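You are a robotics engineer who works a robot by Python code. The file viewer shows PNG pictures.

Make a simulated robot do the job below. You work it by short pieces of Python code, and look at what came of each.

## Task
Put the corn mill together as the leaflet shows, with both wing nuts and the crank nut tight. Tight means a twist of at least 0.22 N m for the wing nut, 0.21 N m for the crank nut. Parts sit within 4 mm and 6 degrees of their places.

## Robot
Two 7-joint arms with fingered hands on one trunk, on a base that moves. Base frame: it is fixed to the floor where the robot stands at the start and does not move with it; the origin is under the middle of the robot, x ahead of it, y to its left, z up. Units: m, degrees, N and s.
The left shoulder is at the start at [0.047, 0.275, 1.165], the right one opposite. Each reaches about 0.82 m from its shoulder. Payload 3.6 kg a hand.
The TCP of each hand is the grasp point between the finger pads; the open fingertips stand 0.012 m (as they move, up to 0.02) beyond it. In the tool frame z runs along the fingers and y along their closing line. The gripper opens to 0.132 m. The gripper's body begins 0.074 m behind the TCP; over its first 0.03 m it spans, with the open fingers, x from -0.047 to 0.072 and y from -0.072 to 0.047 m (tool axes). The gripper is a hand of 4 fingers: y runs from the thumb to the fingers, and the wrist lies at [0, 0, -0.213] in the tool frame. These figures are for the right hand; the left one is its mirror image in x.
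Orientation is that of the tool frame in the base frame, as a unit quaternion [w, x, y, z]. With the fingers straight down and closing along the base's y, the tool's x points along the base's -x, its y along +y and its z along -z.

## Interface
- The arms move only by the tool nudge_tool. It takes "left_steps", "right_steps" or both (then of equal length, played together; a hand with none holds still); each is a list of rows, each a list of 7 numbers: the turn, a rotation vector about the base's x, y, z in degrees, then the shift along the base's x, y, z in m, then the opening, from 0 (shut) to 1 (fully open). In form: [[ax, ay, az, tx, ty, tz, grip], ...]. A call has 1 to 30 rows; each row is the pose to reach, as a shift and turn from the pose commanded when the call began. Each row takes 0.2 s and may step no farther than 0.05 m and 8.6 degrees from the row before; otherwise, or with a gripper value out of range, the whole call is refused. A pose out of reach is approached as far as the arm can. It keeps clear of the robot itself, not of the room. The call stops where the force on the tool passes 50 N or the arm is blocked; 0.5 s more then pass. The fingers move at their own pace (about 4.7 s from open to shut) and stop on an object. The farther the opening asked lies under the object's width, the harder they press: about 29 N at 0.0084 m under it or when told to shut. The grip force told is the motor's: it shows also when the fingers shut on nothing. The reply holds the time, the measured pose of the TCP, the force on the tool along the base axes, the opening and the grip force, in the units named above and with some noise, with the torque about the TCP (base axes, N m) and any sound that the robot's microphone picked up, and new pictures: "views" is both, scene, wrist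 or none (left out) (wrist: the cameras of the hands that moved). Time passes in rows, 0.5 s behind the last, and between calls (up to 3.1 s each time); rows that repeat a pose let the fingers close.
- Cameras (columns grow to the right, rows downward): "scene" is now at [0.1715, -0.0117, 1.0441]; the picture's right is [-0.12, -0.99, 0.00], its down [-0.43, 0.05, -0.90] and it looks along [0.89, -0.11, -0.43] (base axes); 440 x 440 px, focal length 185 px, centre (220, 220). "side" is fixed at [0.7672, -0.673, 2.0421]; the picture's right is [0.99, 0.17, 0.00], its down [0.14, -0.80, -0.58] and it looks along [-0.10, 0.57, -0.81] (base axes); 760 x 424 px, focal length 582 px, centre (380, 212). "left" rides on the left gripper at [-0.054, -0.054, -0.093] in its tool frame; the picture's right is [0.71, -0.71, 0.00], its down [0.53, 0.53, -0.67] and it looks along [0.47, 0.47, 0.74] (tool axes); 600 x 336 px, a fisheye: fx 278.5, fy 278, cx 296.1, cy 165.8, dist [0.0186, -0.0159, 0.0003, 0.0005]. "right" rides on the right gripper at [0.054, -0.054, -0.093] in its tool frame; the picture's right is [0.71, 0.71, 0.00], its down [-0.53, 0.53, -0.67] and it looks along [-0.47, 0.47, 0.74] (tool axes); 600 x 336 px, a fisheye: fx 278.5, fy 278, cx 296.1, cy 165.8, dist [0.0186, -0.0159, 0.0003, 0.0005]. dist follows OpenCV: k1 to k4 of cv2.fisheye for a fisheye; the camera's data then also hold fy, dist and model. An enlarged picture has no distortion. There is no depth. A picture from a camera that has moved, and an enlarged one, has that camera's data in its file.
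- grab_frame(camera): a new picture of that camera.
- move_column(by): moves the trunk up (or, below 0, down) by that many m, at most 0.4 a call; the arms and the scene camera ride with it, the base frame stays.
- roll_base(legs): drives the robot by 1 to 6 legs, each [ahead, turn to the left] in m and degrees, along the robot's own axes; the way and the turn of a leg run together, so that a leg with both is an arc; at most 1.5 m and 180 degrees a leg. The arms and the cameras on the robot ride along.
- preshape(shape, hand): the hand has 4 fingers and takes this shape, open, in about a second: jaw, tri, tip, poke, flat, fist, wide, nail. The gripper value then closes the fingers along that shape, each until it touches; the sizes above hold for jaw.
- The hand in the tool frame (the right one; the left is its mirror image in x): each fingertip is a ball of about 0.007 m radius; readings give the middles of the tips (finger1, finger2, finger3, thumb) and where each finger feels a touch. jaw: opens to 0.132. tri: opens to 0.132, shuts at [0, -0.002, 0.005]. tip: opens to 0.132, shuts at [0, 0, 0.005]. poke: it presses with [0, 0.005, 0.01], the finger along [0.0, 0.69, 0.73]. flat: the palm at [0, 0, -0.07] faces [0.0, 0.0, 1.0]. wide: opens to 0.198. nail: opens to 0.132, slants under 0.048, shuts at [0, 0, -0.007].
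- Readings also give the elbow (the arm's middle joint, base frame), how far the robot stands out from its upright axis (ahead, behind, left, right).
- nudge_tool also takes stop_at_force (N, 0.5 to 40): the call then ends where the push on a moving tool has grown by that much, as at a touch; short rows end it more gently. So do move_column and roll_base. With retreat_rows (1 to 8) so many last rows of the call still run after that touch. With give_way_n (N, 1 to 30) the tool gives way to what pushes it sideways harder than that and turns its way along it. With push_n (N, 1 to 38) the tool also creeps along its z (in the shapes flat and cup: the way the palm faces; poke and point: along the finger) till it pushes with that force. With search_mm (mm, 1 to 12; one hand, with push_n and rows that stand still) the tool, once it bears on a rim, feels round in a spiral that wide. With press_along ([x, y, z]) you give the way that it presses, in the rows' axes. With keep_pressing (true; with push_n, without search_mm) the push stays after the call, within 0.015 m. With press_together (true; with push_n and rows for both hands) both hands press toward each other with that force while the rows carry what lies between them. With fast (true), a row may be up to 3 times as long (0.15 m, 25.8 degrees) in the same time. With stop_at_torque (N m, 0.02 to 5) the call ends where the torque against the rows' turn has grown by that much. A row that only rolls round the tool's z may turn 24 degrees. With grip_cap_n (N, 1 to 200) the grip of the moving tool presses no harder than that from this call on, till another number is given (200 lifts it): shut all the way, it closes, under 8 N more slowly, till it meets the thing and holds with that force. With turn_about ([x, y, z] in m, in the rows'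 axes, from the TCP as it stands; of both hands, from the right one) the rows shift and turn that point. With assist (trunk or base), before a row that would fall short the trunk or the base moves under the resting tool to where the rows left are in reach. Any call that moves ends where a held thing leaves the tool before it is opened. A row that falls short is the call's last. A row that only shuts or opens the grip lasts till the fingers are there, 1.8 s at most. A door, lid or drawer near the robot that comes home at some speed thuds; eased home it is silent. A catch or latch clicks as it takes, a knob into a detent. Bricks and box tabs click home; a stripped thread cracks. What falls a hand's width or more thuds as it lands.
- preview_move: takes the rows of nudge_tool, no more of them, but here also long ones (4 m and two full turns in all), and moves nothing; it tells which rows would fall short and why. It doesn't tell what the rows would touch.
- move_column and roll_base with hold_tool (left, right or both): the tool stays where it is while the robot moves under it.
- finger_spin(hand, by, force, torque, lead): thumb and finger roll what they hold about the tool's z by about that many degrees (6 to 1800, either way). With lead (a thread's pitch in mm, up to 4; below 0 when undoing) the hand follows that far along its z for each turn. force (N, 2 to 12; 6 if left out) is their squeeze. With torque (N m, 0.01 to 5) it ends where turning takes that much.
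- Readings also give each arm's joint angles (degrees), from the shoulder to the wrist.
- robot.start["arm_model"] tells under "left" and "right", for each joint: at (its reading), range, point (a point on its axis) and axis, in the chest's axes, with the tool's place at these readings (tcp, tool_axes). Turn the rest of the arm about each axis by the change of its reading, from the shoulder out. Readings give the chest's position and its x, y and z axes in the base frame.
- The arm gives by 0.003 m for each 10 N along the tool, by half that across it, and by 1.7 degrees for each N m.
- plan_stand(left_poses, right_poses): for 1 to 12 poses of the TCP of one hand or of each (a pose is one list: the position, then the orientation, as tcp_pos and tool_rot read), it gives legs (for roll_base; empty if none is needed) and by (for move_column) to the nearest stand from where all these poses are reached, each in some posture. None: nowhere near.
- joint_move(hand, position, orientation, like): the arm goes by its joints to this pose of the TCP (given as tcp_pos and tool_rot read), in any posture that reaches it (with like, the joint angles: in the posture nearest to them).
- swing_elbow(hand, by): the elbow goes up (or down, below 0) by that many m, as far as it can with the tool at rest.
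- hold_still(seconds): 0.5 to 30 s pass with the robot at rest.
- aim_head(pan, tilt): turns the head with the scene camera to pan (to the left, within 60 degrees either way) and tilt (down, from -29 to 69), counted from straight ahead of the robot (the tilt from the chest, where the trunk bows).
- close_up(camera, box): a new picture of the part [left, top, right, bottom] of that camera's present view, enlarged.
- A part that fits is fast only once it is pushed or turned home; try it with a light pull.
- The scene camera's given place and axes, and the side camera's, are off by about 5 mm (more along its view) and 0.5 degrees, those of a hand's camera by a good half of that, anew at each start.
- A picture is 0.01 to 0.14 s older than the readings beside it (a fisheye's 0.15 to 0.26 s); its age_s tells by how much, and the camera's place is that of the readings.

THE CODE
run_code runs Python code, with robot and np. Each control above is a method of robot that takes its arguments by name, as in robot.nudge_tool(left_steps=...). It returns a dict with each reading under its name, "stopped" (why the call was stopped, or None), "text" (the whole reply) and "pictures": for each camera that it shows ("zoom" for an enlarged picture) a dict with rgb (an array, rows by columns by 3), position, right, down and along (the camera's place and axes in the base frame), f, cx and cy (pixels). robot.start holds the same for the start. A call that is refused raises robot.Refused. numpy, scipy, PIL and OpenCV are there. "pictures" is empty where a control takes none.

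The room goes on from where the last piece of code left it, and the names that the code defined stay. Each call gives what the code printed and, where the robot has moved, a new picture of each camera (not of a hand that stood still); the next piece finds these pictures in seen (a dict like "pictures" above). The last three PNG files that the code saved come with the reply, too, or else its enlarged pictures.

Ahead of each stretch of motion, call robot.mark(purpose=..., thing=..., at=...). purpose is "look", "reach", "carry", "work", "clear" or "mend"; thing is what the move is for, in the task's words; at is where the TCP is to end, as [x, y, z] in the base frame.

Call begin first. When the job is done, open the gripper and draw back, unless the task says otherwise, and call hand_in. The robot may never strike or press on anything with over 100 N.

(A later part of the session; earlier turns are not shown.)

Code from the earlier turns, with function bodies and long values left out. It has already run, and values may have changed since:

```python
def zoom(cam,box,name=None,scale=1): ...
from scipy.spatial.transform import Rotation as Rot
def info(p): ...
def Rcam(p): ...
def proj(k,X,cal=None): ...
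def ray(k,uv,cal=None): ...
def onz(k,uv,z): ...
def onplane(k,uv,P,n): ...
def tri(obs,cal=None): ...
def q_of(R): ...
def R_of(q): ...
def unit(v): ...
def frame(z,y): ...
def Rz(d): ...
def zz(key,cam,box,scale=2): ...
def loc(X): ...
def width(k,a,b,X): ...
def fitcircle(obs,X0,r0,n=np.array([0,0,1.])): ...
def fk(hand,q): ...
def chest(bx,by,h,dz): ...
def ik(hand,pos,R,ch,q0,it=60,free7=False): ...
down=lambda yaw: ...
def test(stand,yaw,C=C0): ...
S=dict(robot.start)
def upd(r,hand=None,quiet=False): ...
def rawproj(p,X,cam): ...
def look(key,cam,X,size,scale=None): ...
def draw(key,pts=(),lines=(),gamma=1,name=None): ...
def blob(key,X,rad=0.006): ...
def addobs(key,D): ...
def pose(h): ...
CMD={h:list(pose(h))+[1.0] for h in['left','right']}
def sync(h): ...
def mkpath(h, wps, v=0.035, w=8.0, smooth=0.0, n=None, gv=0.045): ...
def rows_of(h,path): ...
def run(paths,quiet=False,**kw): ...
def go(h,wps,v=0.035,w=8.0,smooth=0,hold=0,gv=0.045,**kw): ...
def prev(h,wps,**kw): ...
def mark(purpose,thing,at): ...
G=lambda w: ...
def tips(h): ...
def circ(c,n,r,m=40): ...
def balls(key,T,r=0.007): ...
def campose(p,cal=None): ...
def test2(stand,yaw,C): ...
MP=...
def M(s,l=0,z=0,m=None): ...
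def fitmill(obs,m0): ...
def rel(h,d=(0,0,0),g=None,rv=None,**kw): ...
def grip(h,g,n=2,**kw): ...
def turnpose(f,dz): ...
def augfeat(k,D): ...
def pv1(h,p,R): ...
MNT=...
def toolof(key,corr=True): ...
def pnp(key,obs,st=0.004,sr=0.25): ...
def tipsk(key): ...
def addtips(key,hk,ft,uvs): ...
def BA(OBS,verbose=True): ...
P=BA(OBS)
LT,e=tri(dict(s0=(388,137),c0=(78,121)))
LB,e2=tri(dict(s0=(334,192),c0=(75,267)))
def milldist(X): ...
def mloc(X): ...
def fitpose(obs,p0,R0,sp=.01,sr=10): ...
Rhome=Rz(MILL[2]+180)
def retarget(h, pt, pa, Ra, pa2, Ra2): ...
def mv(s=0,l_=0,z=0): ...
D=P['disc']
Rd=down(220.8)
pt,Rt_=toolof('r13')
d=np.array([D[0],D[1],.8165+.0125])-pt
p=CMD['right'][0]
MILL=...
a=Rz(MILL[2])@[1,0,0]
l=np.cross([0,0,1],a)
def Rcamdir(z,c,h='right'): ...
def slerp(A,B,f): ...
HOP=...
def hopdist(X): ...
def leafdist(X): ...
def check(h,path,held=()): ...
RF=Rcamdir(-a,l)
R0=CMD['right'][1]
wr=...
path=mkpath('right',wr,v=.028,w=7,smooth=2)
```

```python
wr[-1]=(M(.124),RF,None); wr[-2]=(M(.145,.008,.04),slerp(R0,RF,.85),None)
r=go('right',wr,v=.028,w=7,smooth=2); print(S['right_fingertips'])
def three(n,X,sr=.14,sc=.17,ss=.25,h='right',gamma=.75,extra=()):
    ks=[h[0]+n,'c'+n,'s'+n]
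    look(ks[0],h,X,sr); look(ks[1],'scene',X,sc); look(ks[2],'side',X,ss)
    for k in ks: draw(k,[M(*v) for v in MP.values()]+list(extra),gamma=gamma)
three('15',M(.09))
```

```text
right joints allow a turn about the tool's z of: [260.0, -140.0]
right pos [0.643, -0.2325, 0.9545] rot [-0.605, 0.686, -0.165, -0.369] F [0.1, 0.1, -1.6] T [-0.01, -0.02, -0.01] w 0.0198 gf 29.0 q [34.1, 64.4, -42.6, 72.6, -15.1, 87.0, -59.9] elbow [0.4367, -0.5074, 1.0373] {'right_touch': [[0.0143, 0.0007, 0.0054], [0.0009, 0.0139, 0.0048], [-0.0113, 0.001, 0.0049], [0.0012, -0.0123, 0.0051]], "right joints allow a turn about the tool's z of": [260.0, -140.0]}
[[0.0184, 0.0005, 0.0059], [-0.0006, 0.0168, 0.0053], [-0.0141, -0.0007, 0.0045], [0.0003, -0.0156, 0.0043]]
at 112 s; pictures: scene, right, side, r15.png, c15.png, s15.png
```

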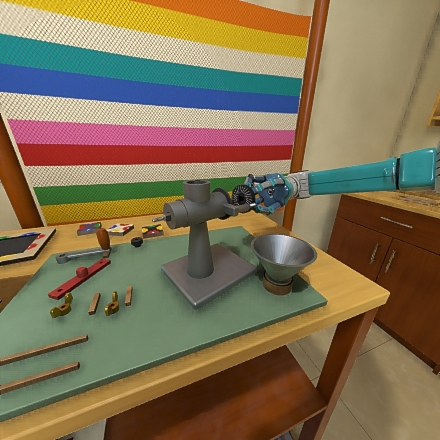

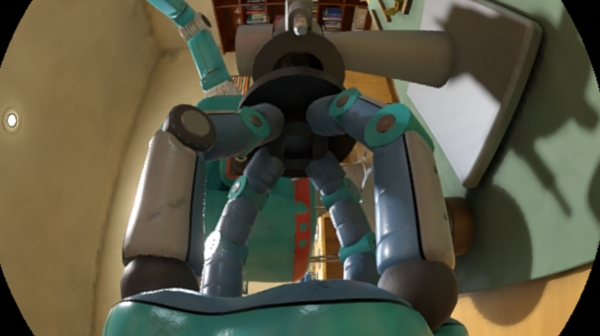

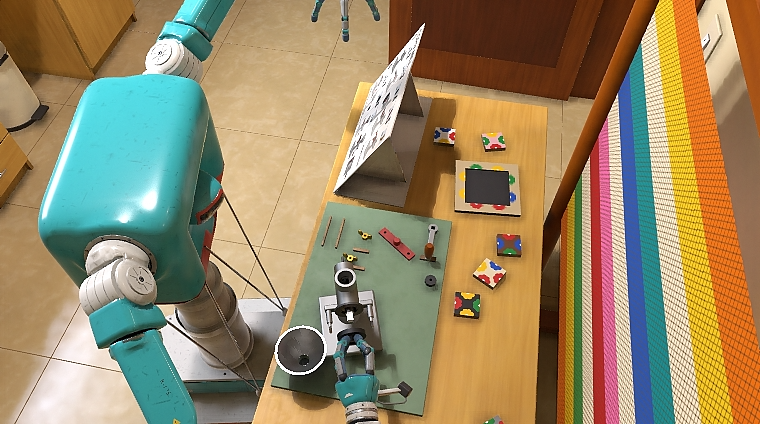

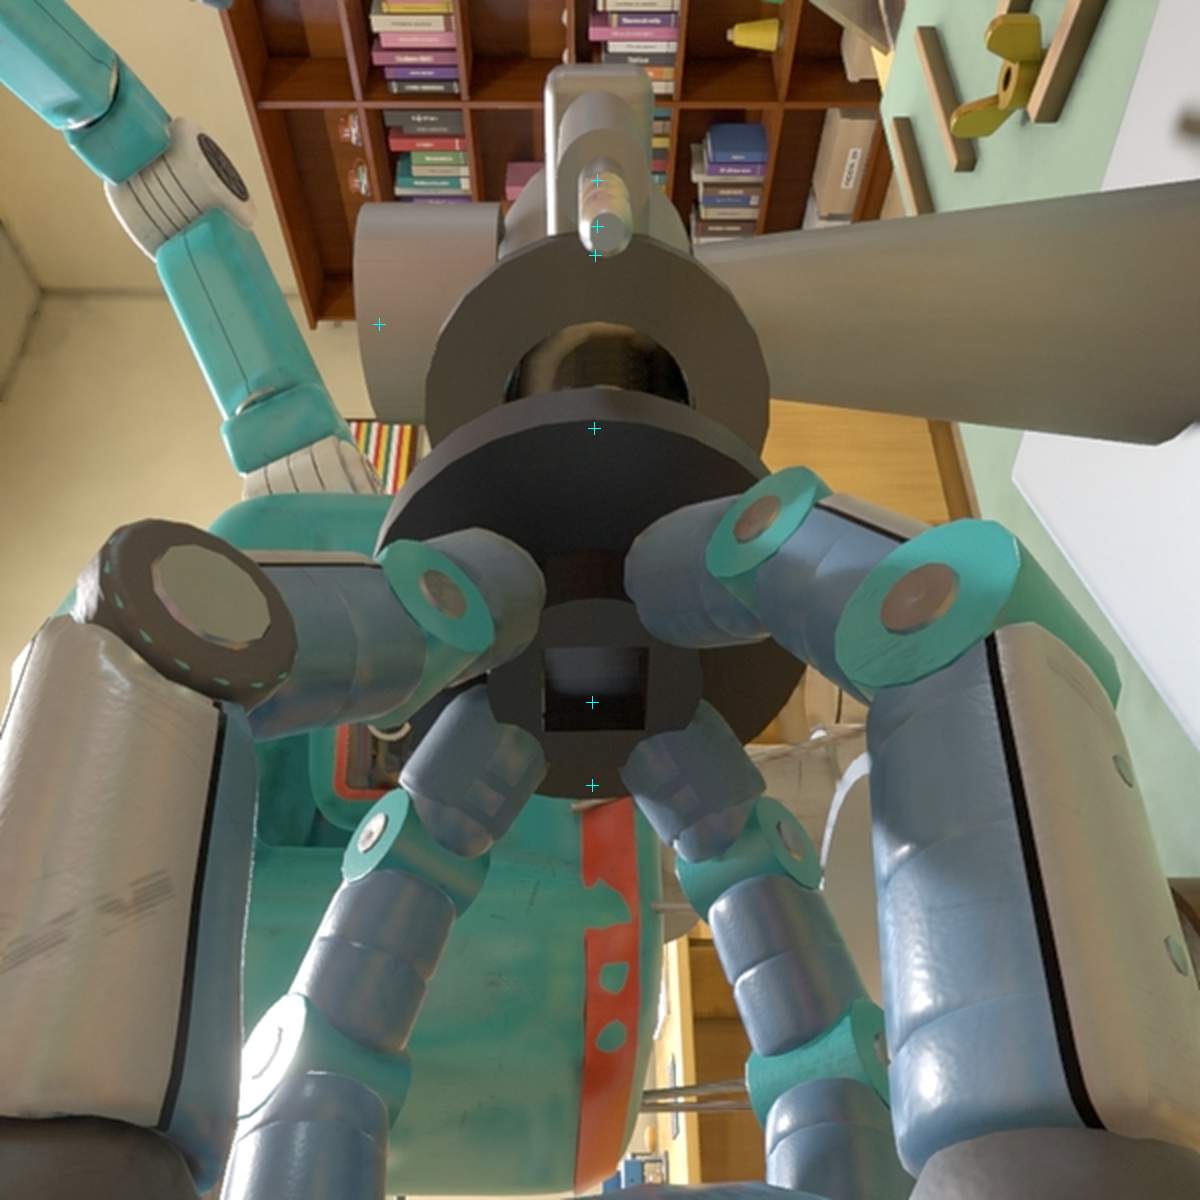

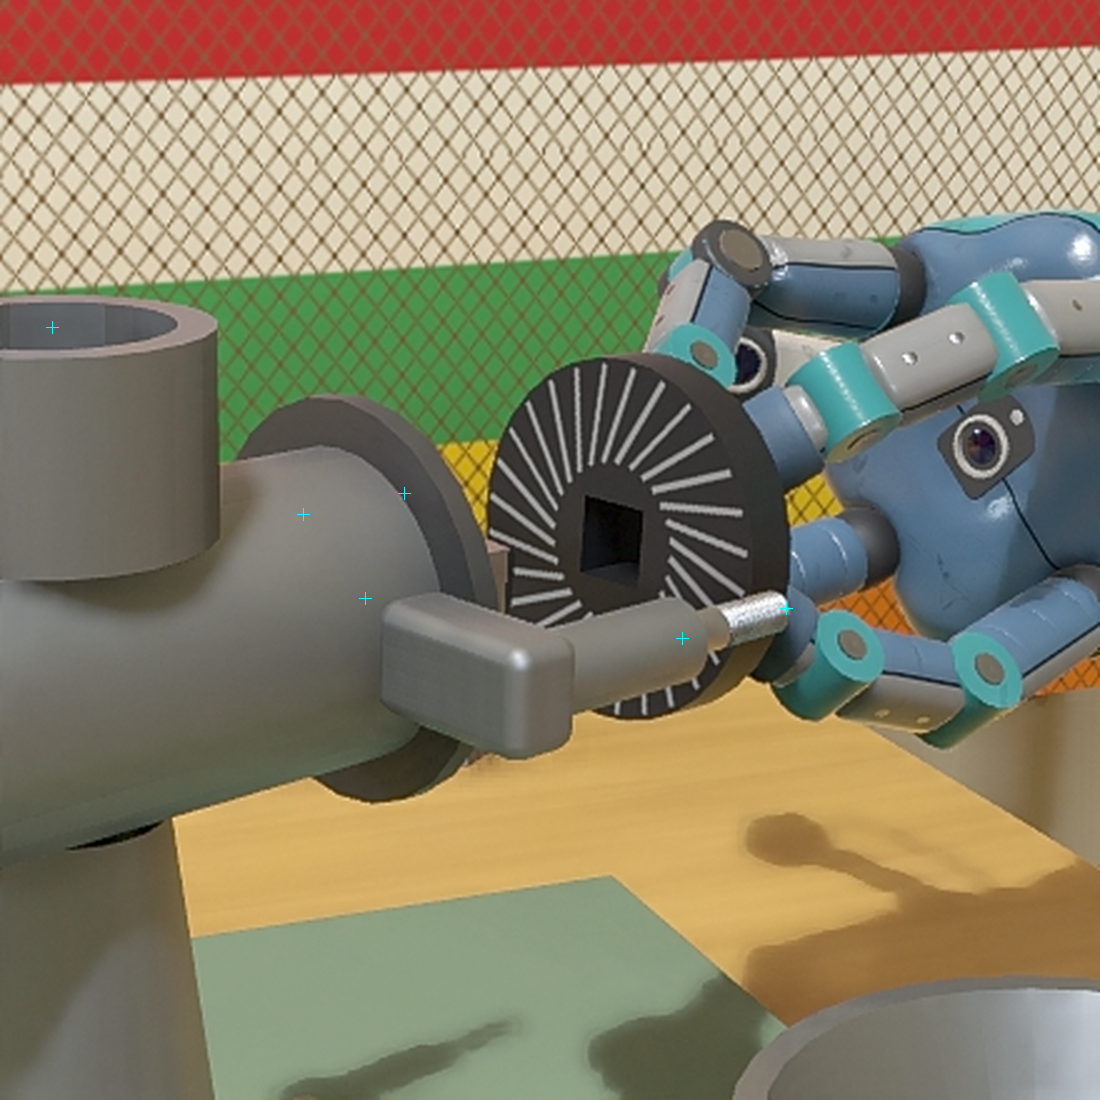

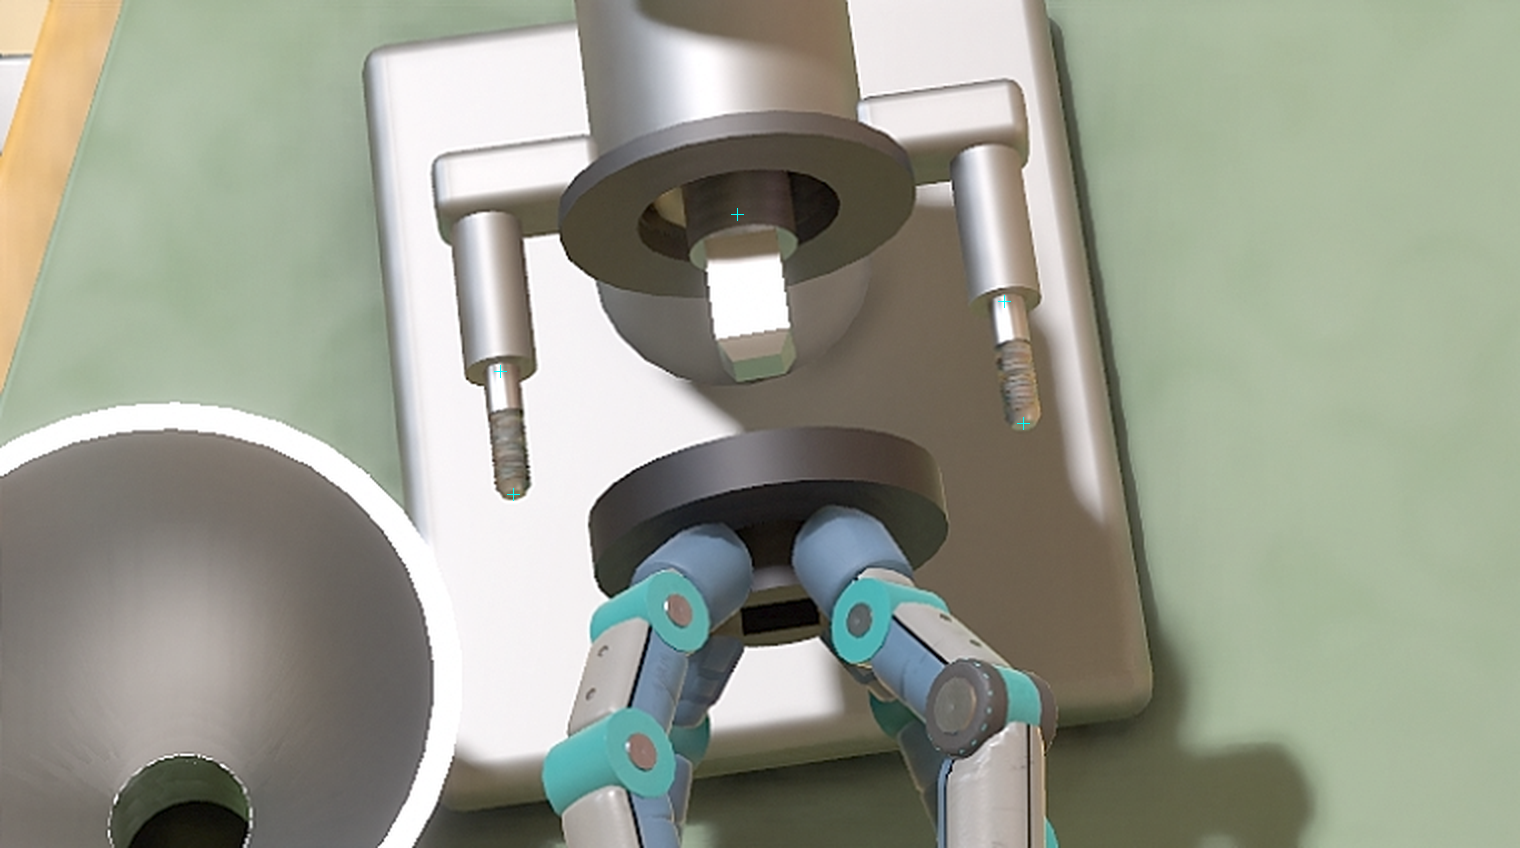

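```python
pnp('r15',[(M(*MP['studL']),(607,232)),(M(*MP['postL']),(602,180)),(M(.052,.017),(598,322)),(P['w2'],(1007,86))],st=.003,sr=.2)
pnp('c15',[(M(*MP['studR']),(781,610)),(M(*MP['neck']),(50,326))],st=.0007,sr=.1)
hh=.0063
obs=[('c15',(0,-hh,hh),(586,496)),('c15',(0,hh,hh),(643,511)),('c15',(0,hh,-hh),(638,586)),('c15',(0,-hh,-hh),(581,570)),
('r15',(-.0205,-hh,hh),(542,647)),('r15',(-.0205,-hh,-hh),(648,647)),('r15',(-.0205,hh,-hh),(644,730)),('r15',(-.0205,hh,hh),(545,730)),('s15',(-.0205,hh,-hh),(743,635)),('s15',(-.0205,-hh,-hh),(820,625))]
pt,Rt_=toolof('r15'); print('tool',mloc(pt),np.degrees(Rot.from_matrix(Rhome.T@Rt_@RF.T@Rhome).as_rotvec()))
pd_,Rd_=fitpose(obs,M(.103),Rt_@RF.T@Rhome,sr=1); print('disc',mloc(pd_),np.degrees(Rot.from_matrix(Rhome.T@Rd_).as_rotvec()))
obs=[('s15',(0,.004,.004),(731,361)),('s15',(0,-.004,.004),(783,355)),('s15',(0,.004,-.004),(736,382)),('s15',(0,-.004,-.004),(786,375)),('s15',(.003,.006,.006),(714,339)),('s15',(.003,-.006,.006),(790,329)),('s15',(.0215,.006,.006),(704,238)),('s15',(.0215,-.006,.006),(778,229)),('c15',(0,.004,.004),(507,553))]
pa,Ra=fitpose(obs,M(.08,0,-.001),Rhome,sp=.002,sr=2); print('auger',mloc(pa),np.degrees(Rot.from_matrix(Rhome.T@Ra).as_rotvec()))
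for k in['s15','c15']: draw(k,[pa,pd_],[circ(pd_,Rd_[:,0],.029),circ(pd_-Rd_[:,0]*.008,Rd_[:,0],.029)])
```

```text
pnp r15 [ 3.3 -4.3  1.8] [-0.47 -0.09  0.22] res [-0.4 -0.5 -0.1  0.3  0.   0.   0.4  0.2]
pnp c15 [-0.2 -0.2  0. ] [-0.04  0.01 -0.03] res [ 0.2 -0.2 -0.1  0.2]
tool [129.   -1.3   3.1] [-0.1377  0.2016 -0.0628]
fit res [ 0.1 -0.5 -0.  -0.1  0.3  0.2  0.6 -0.2  0.1 -1.   0.  -0.8  0.1 -1.3
  0.2 -1.6 -0.5  0.1 -0.4  0.3]
disc [103.1  -1.5   0.1] [-0.4721  1.9535 -1.8051]
fit res [ 0.3 -0.2 -0.3 -0.3 -0.  -0.2 -0.4 -0.1  0.7  0.2  0.1  0.1  0.3  0.2
 -0.1 -0.   1.3  0.1]
auger [79.3  0.2 -1.2] [-1.0547  0.8677 -0.3493]
at 112 s; pictures: s15.png, c15.png
```

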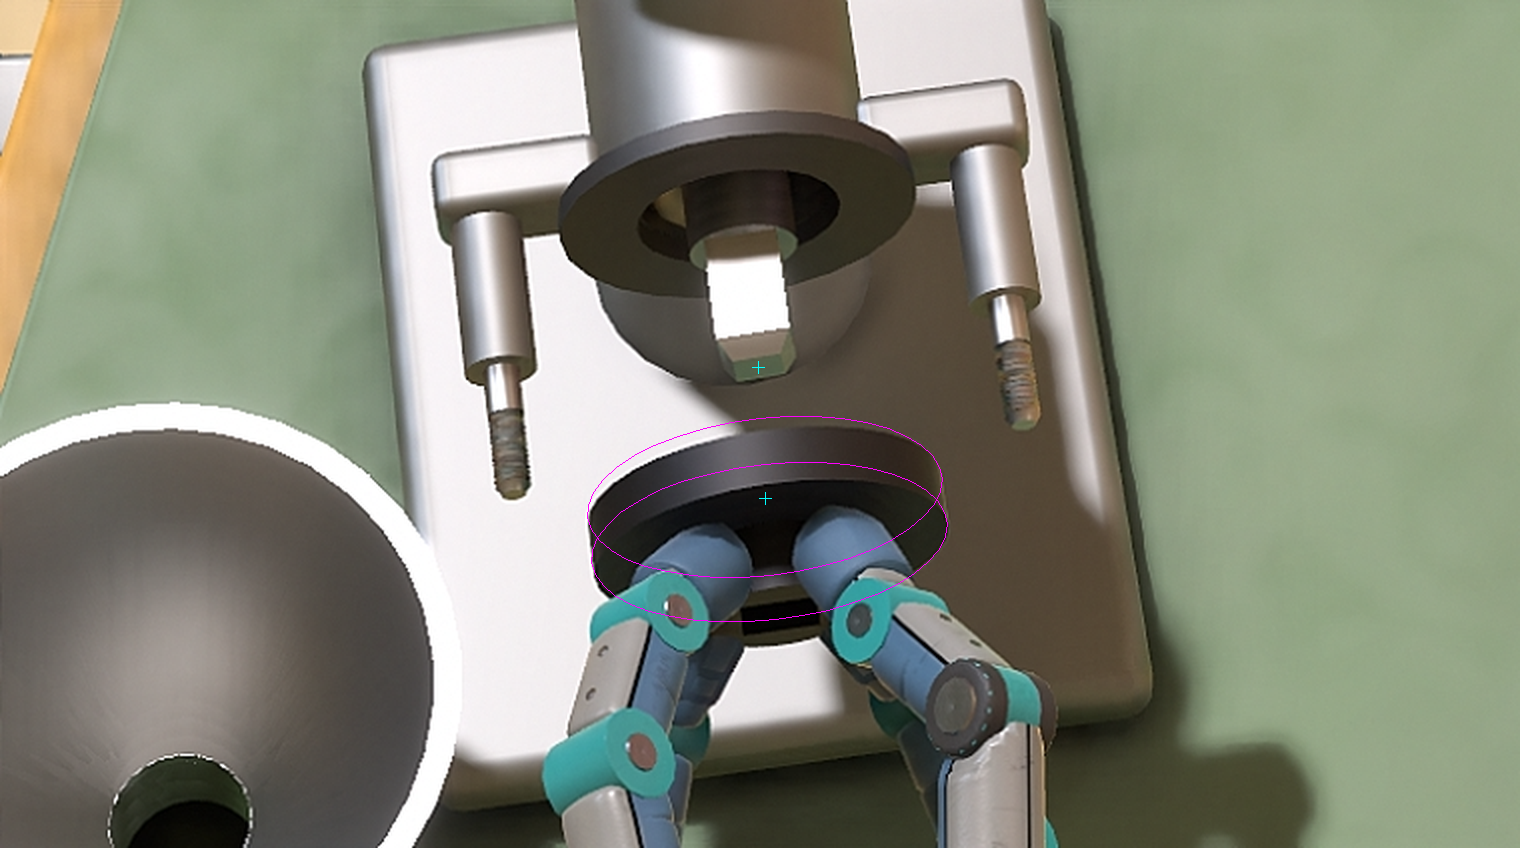

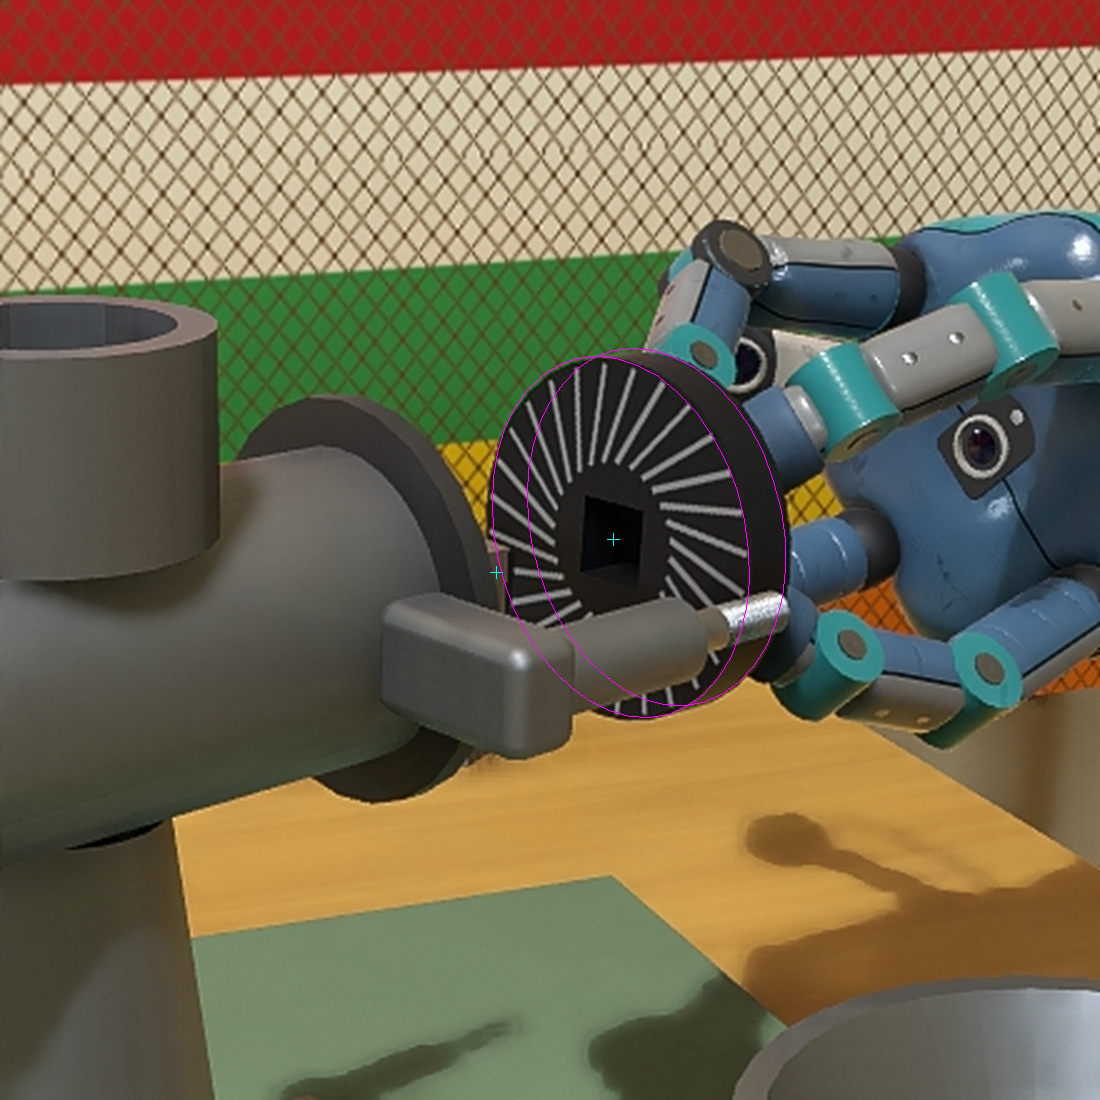

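```python
pd_=M(.105,-.0017,.0003); Rd_=Rhome@Rot.from_rotvec(np.radians([0.3,1.0,-.7])).as_matrix()
wp=[retarget('right',pt,pd_,Rd_,M(s,.0001,-.001),Rhome) for s in(.092,.050)]
mark('work','grinding disc',M(.076))
r=go('right',wp,v=.005,stop_at_force=6)
three('16',M(.06)); look('c16','scene',M(.0),0.22); draw('c16',[M(-.083)])
```

```text
right joints allow a turn about the tool's z of: [270.0, -140.0] | stopped in row 12 (right hand): the force on the tool changed by as much as was asked; the commanded pose now lies on the row's line, as far along as the tool got
right pos [0.6314, -0.1837, 0.9512] rot [-0.607, 0.683, -0.158, -0.375] F [0.6, -1.8, -0.9] T [-0.08, 0.0, -0.03] w 0.0197 gf 28.9 q [35.0, 62.5, -44.8, 79.6, -15.2, 79.2, -59.4] elbow [0.4465, -0.501, 1.0284] {'right_touch': [[0.0148, 0.0008, 0.0052], [0.0015, 0.0141, 0.0048], [-0.0106, 0.0016, 0.005], [0.0002, -0.0121, 0.0043]], "right joints allow a turn about the tool's z of": [270.0, -140.0]}
STOPPED: stopped in row 12 (right hand): the force on the tool changed by as much as was asked; the commanded pose now lies on the row's line, as far along as the tool got
at 116 s; pictures: scene, right, side, r16.png, s16.png, c16.png
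```

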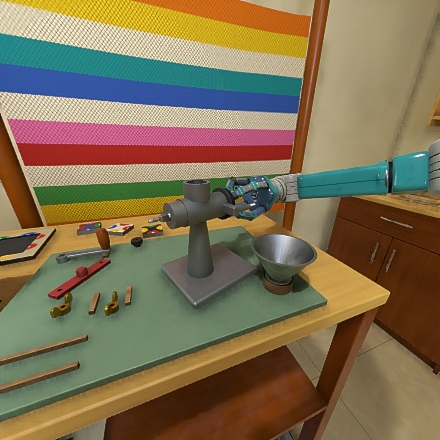

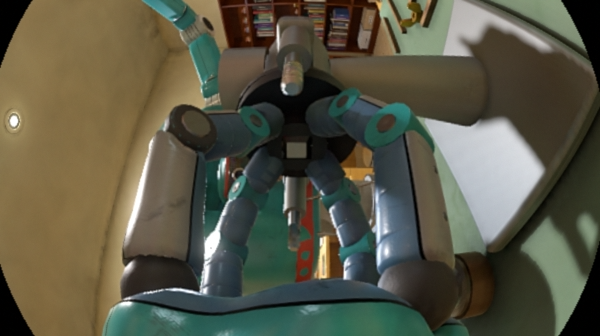

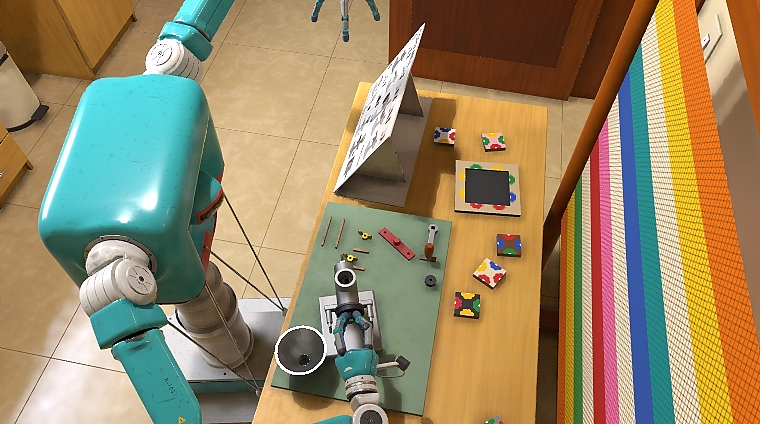

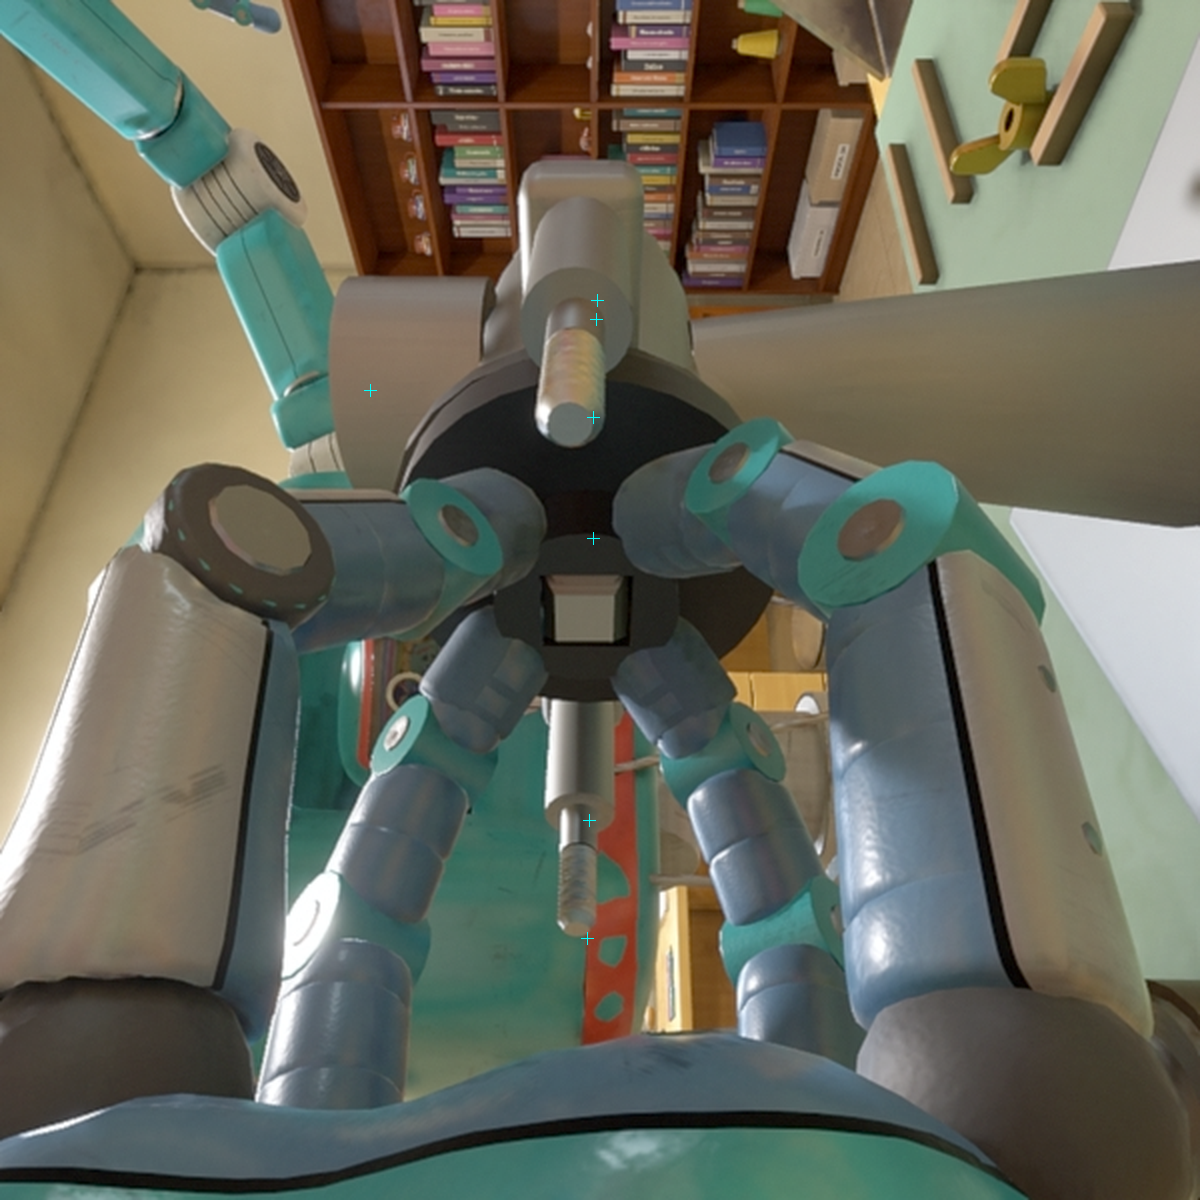

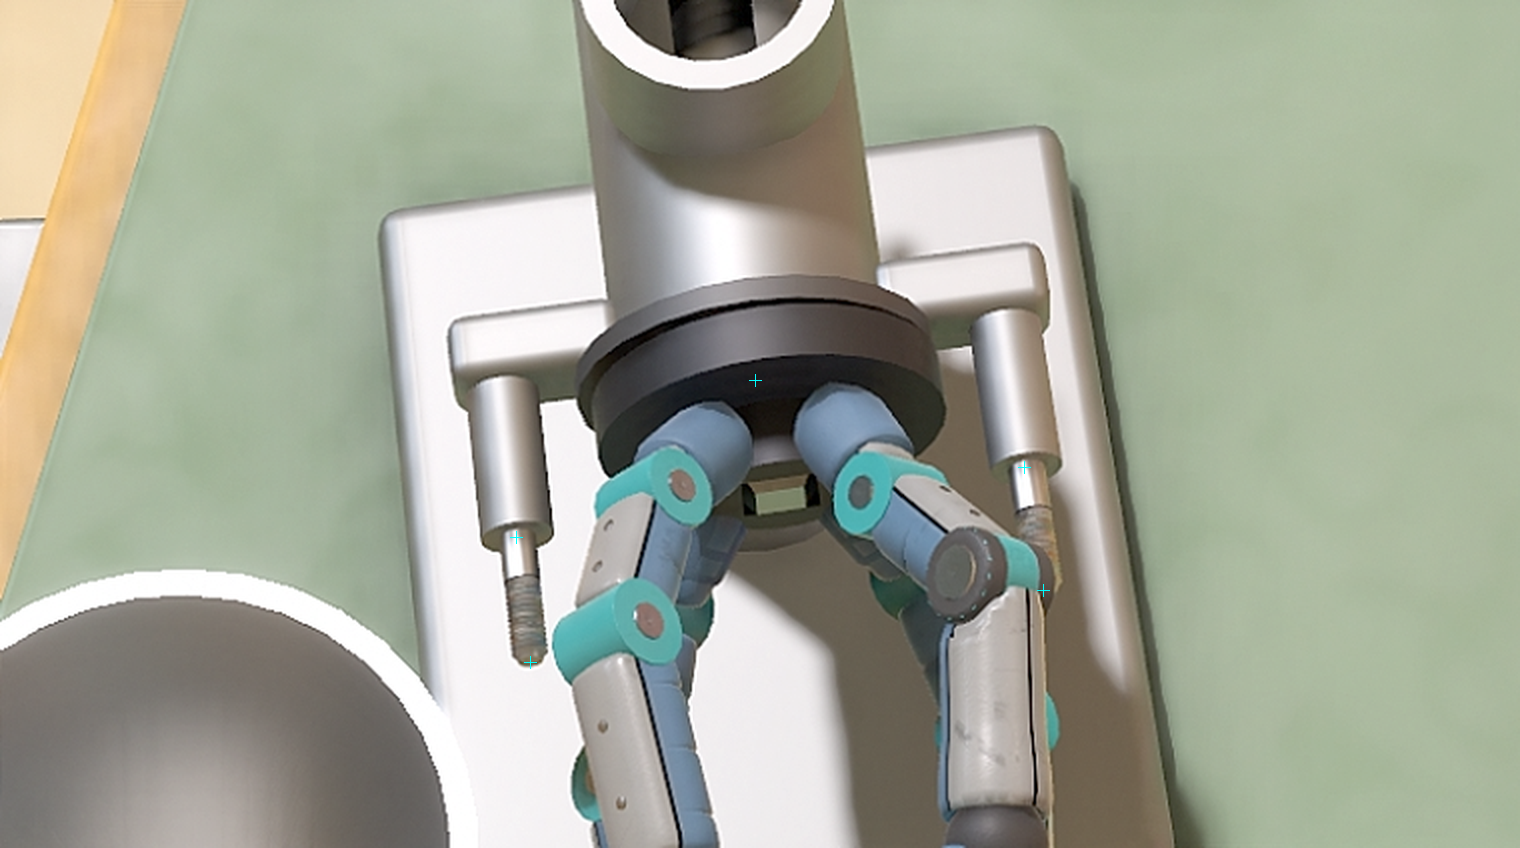

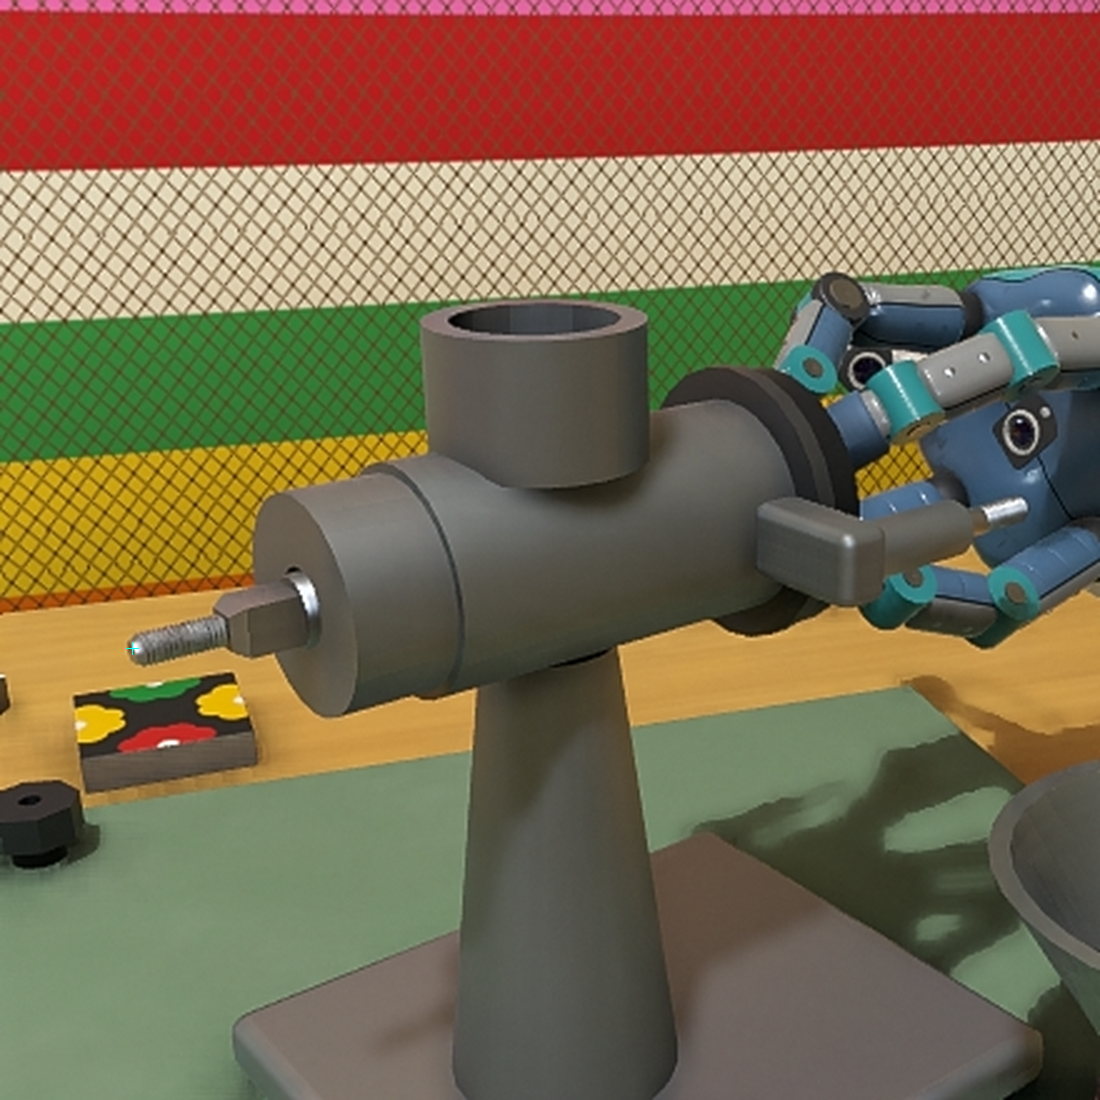

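```python
pnp('r16',[(M(*MP['studL']),(571,423)),(M(*MP['studR']),(577,921)),(M(*MP['postL']),(578,322)),(M(*MP['postR']),(579,812)),(P['w2'],(1009,126))],st=.003,sr=.2)
pt,Rt_=toolof('r16'); print(mloc(pt),mloc(pose('right')[0]))
CMD['right'][0]=pt; CMD['right'][1]=wp[-1][1]
mark('clear','grinding disc',M(.13))
grip('right',G(.038),1,quiet=True)
B=(P['barA']+P['barB'])/2; hb=np.degrees(np.arctan2(*(P['barA']-P['barB'])[1::-1])); Rb=down(hb-225); R0=CMD['right'][1]; print(B,hb)
wr=[(M(.125,0,.003),None,None),(M(.14,.01,.045),slerp(R0,Rb,.15),None),([.70,-.15,1.03],slerp(R0,Rb,.5),None),([.69,.04,.97],slerp(R0,Rb,.9),None),([B[0],B[1],.89],Rb,None),([B[0],B[1],.86],Rb,G(.032))]
path=mkpath('right',wr,v=.032,w=8,smooth=1); check('right',path,[((0,0,.005),.034)]); prev('right',wr)
```

```text
pnp r16 [ 3. -3. -2.] [ 0.1   0.02 -0.06] res [ 0.2 -0.4 -0.2  0.4  0.1  0.4  0.  -0.3 -0.1 -0.1]
[76.2  2.4  0.7] [74.8  1.6  1.1]
tips [[0.0292, 0.0, 0.0056], [0.0004, 0.0283, 0.0047], [-0.0252, 0.0001, 0.0047], [-0.0009, -0.025, 0.0049]]
[0.6867 0.0983 0.8177] 142.38127383156592
22 rows {('held', 'mill'): (-0.001, 0), ('held', 'mat'): (0.012, 21), ('hand', 'mill'): (0.012, 0)} q end [  88.    8.  -82.   45.  -88.   80. -122.] J7 [-122.  -60.]
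every row is in reach
right fingertips at the last pose, as now bent (base frame): [[0.68, 0.128, 0.856], [0.712, 0.103, 0.856], [0.687, 0.075, 0.856], [0.659, 0.096, 0.856]]
at 117 s; pictures: scene, right, side
```

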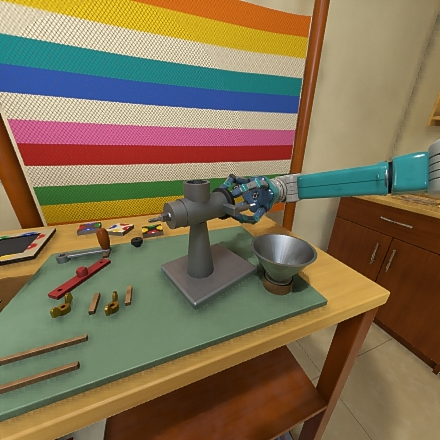

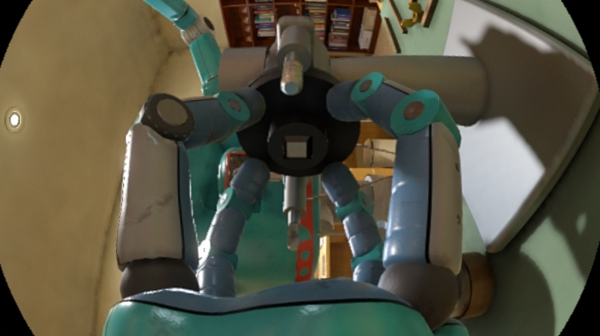

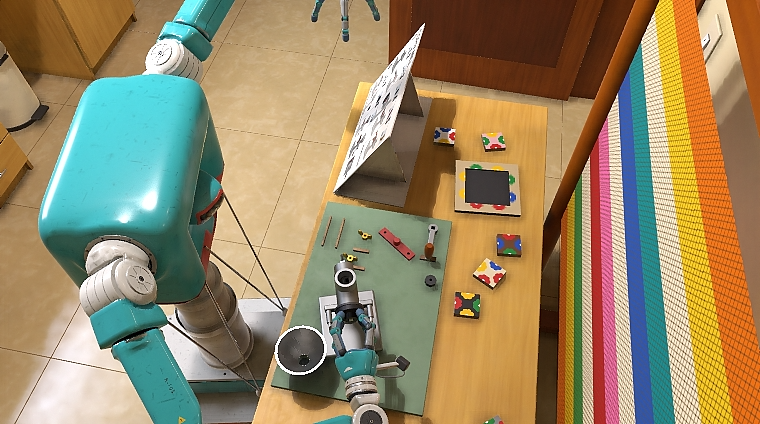

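```python
r=rel('right',mv(24,0,0),v=.014,quiet=True)
mark('reach','bar',[B[0],B[1],.831])
r=go('right',wr,v=.032,w=8,smooth=1)
look('r17','right',B+[0,0,.01],0.15); look('s17','side',M(.05),0.25); look('c17','scene',B+[0,0,.02],0.19)
draw('r17',list(P.values()),balls('r17',tipsk('r17'))); draw('c17',list(P.values()),balls('c17',tipsk('r17'))); draw('s17',[M(*v) for v in MP.values()]+[M(.0735)],gamma=.7)
```

```text
right joints allow a turn about the tool's z of: [290.0, -50.0]
right pos [0.685, 0.1011, 0.862] rot [-0.001, 0.659, 0.752, -0.004] F [0.2, -0.2, -0.1] T [0.01, -0.02, 0.02] w 0.0308 gf 0.0 q [87.7, 8.0, -78.9, 45.2, -90.8, 82.0, -122.4] elbow [0.5421, -0.1484, 1.1175] {"right joints allow a turn about the tool's z of": [290.0, -50.0]}
at 123 s; pictures: scene, right, side, r17.png, c17.png, s17.png
```

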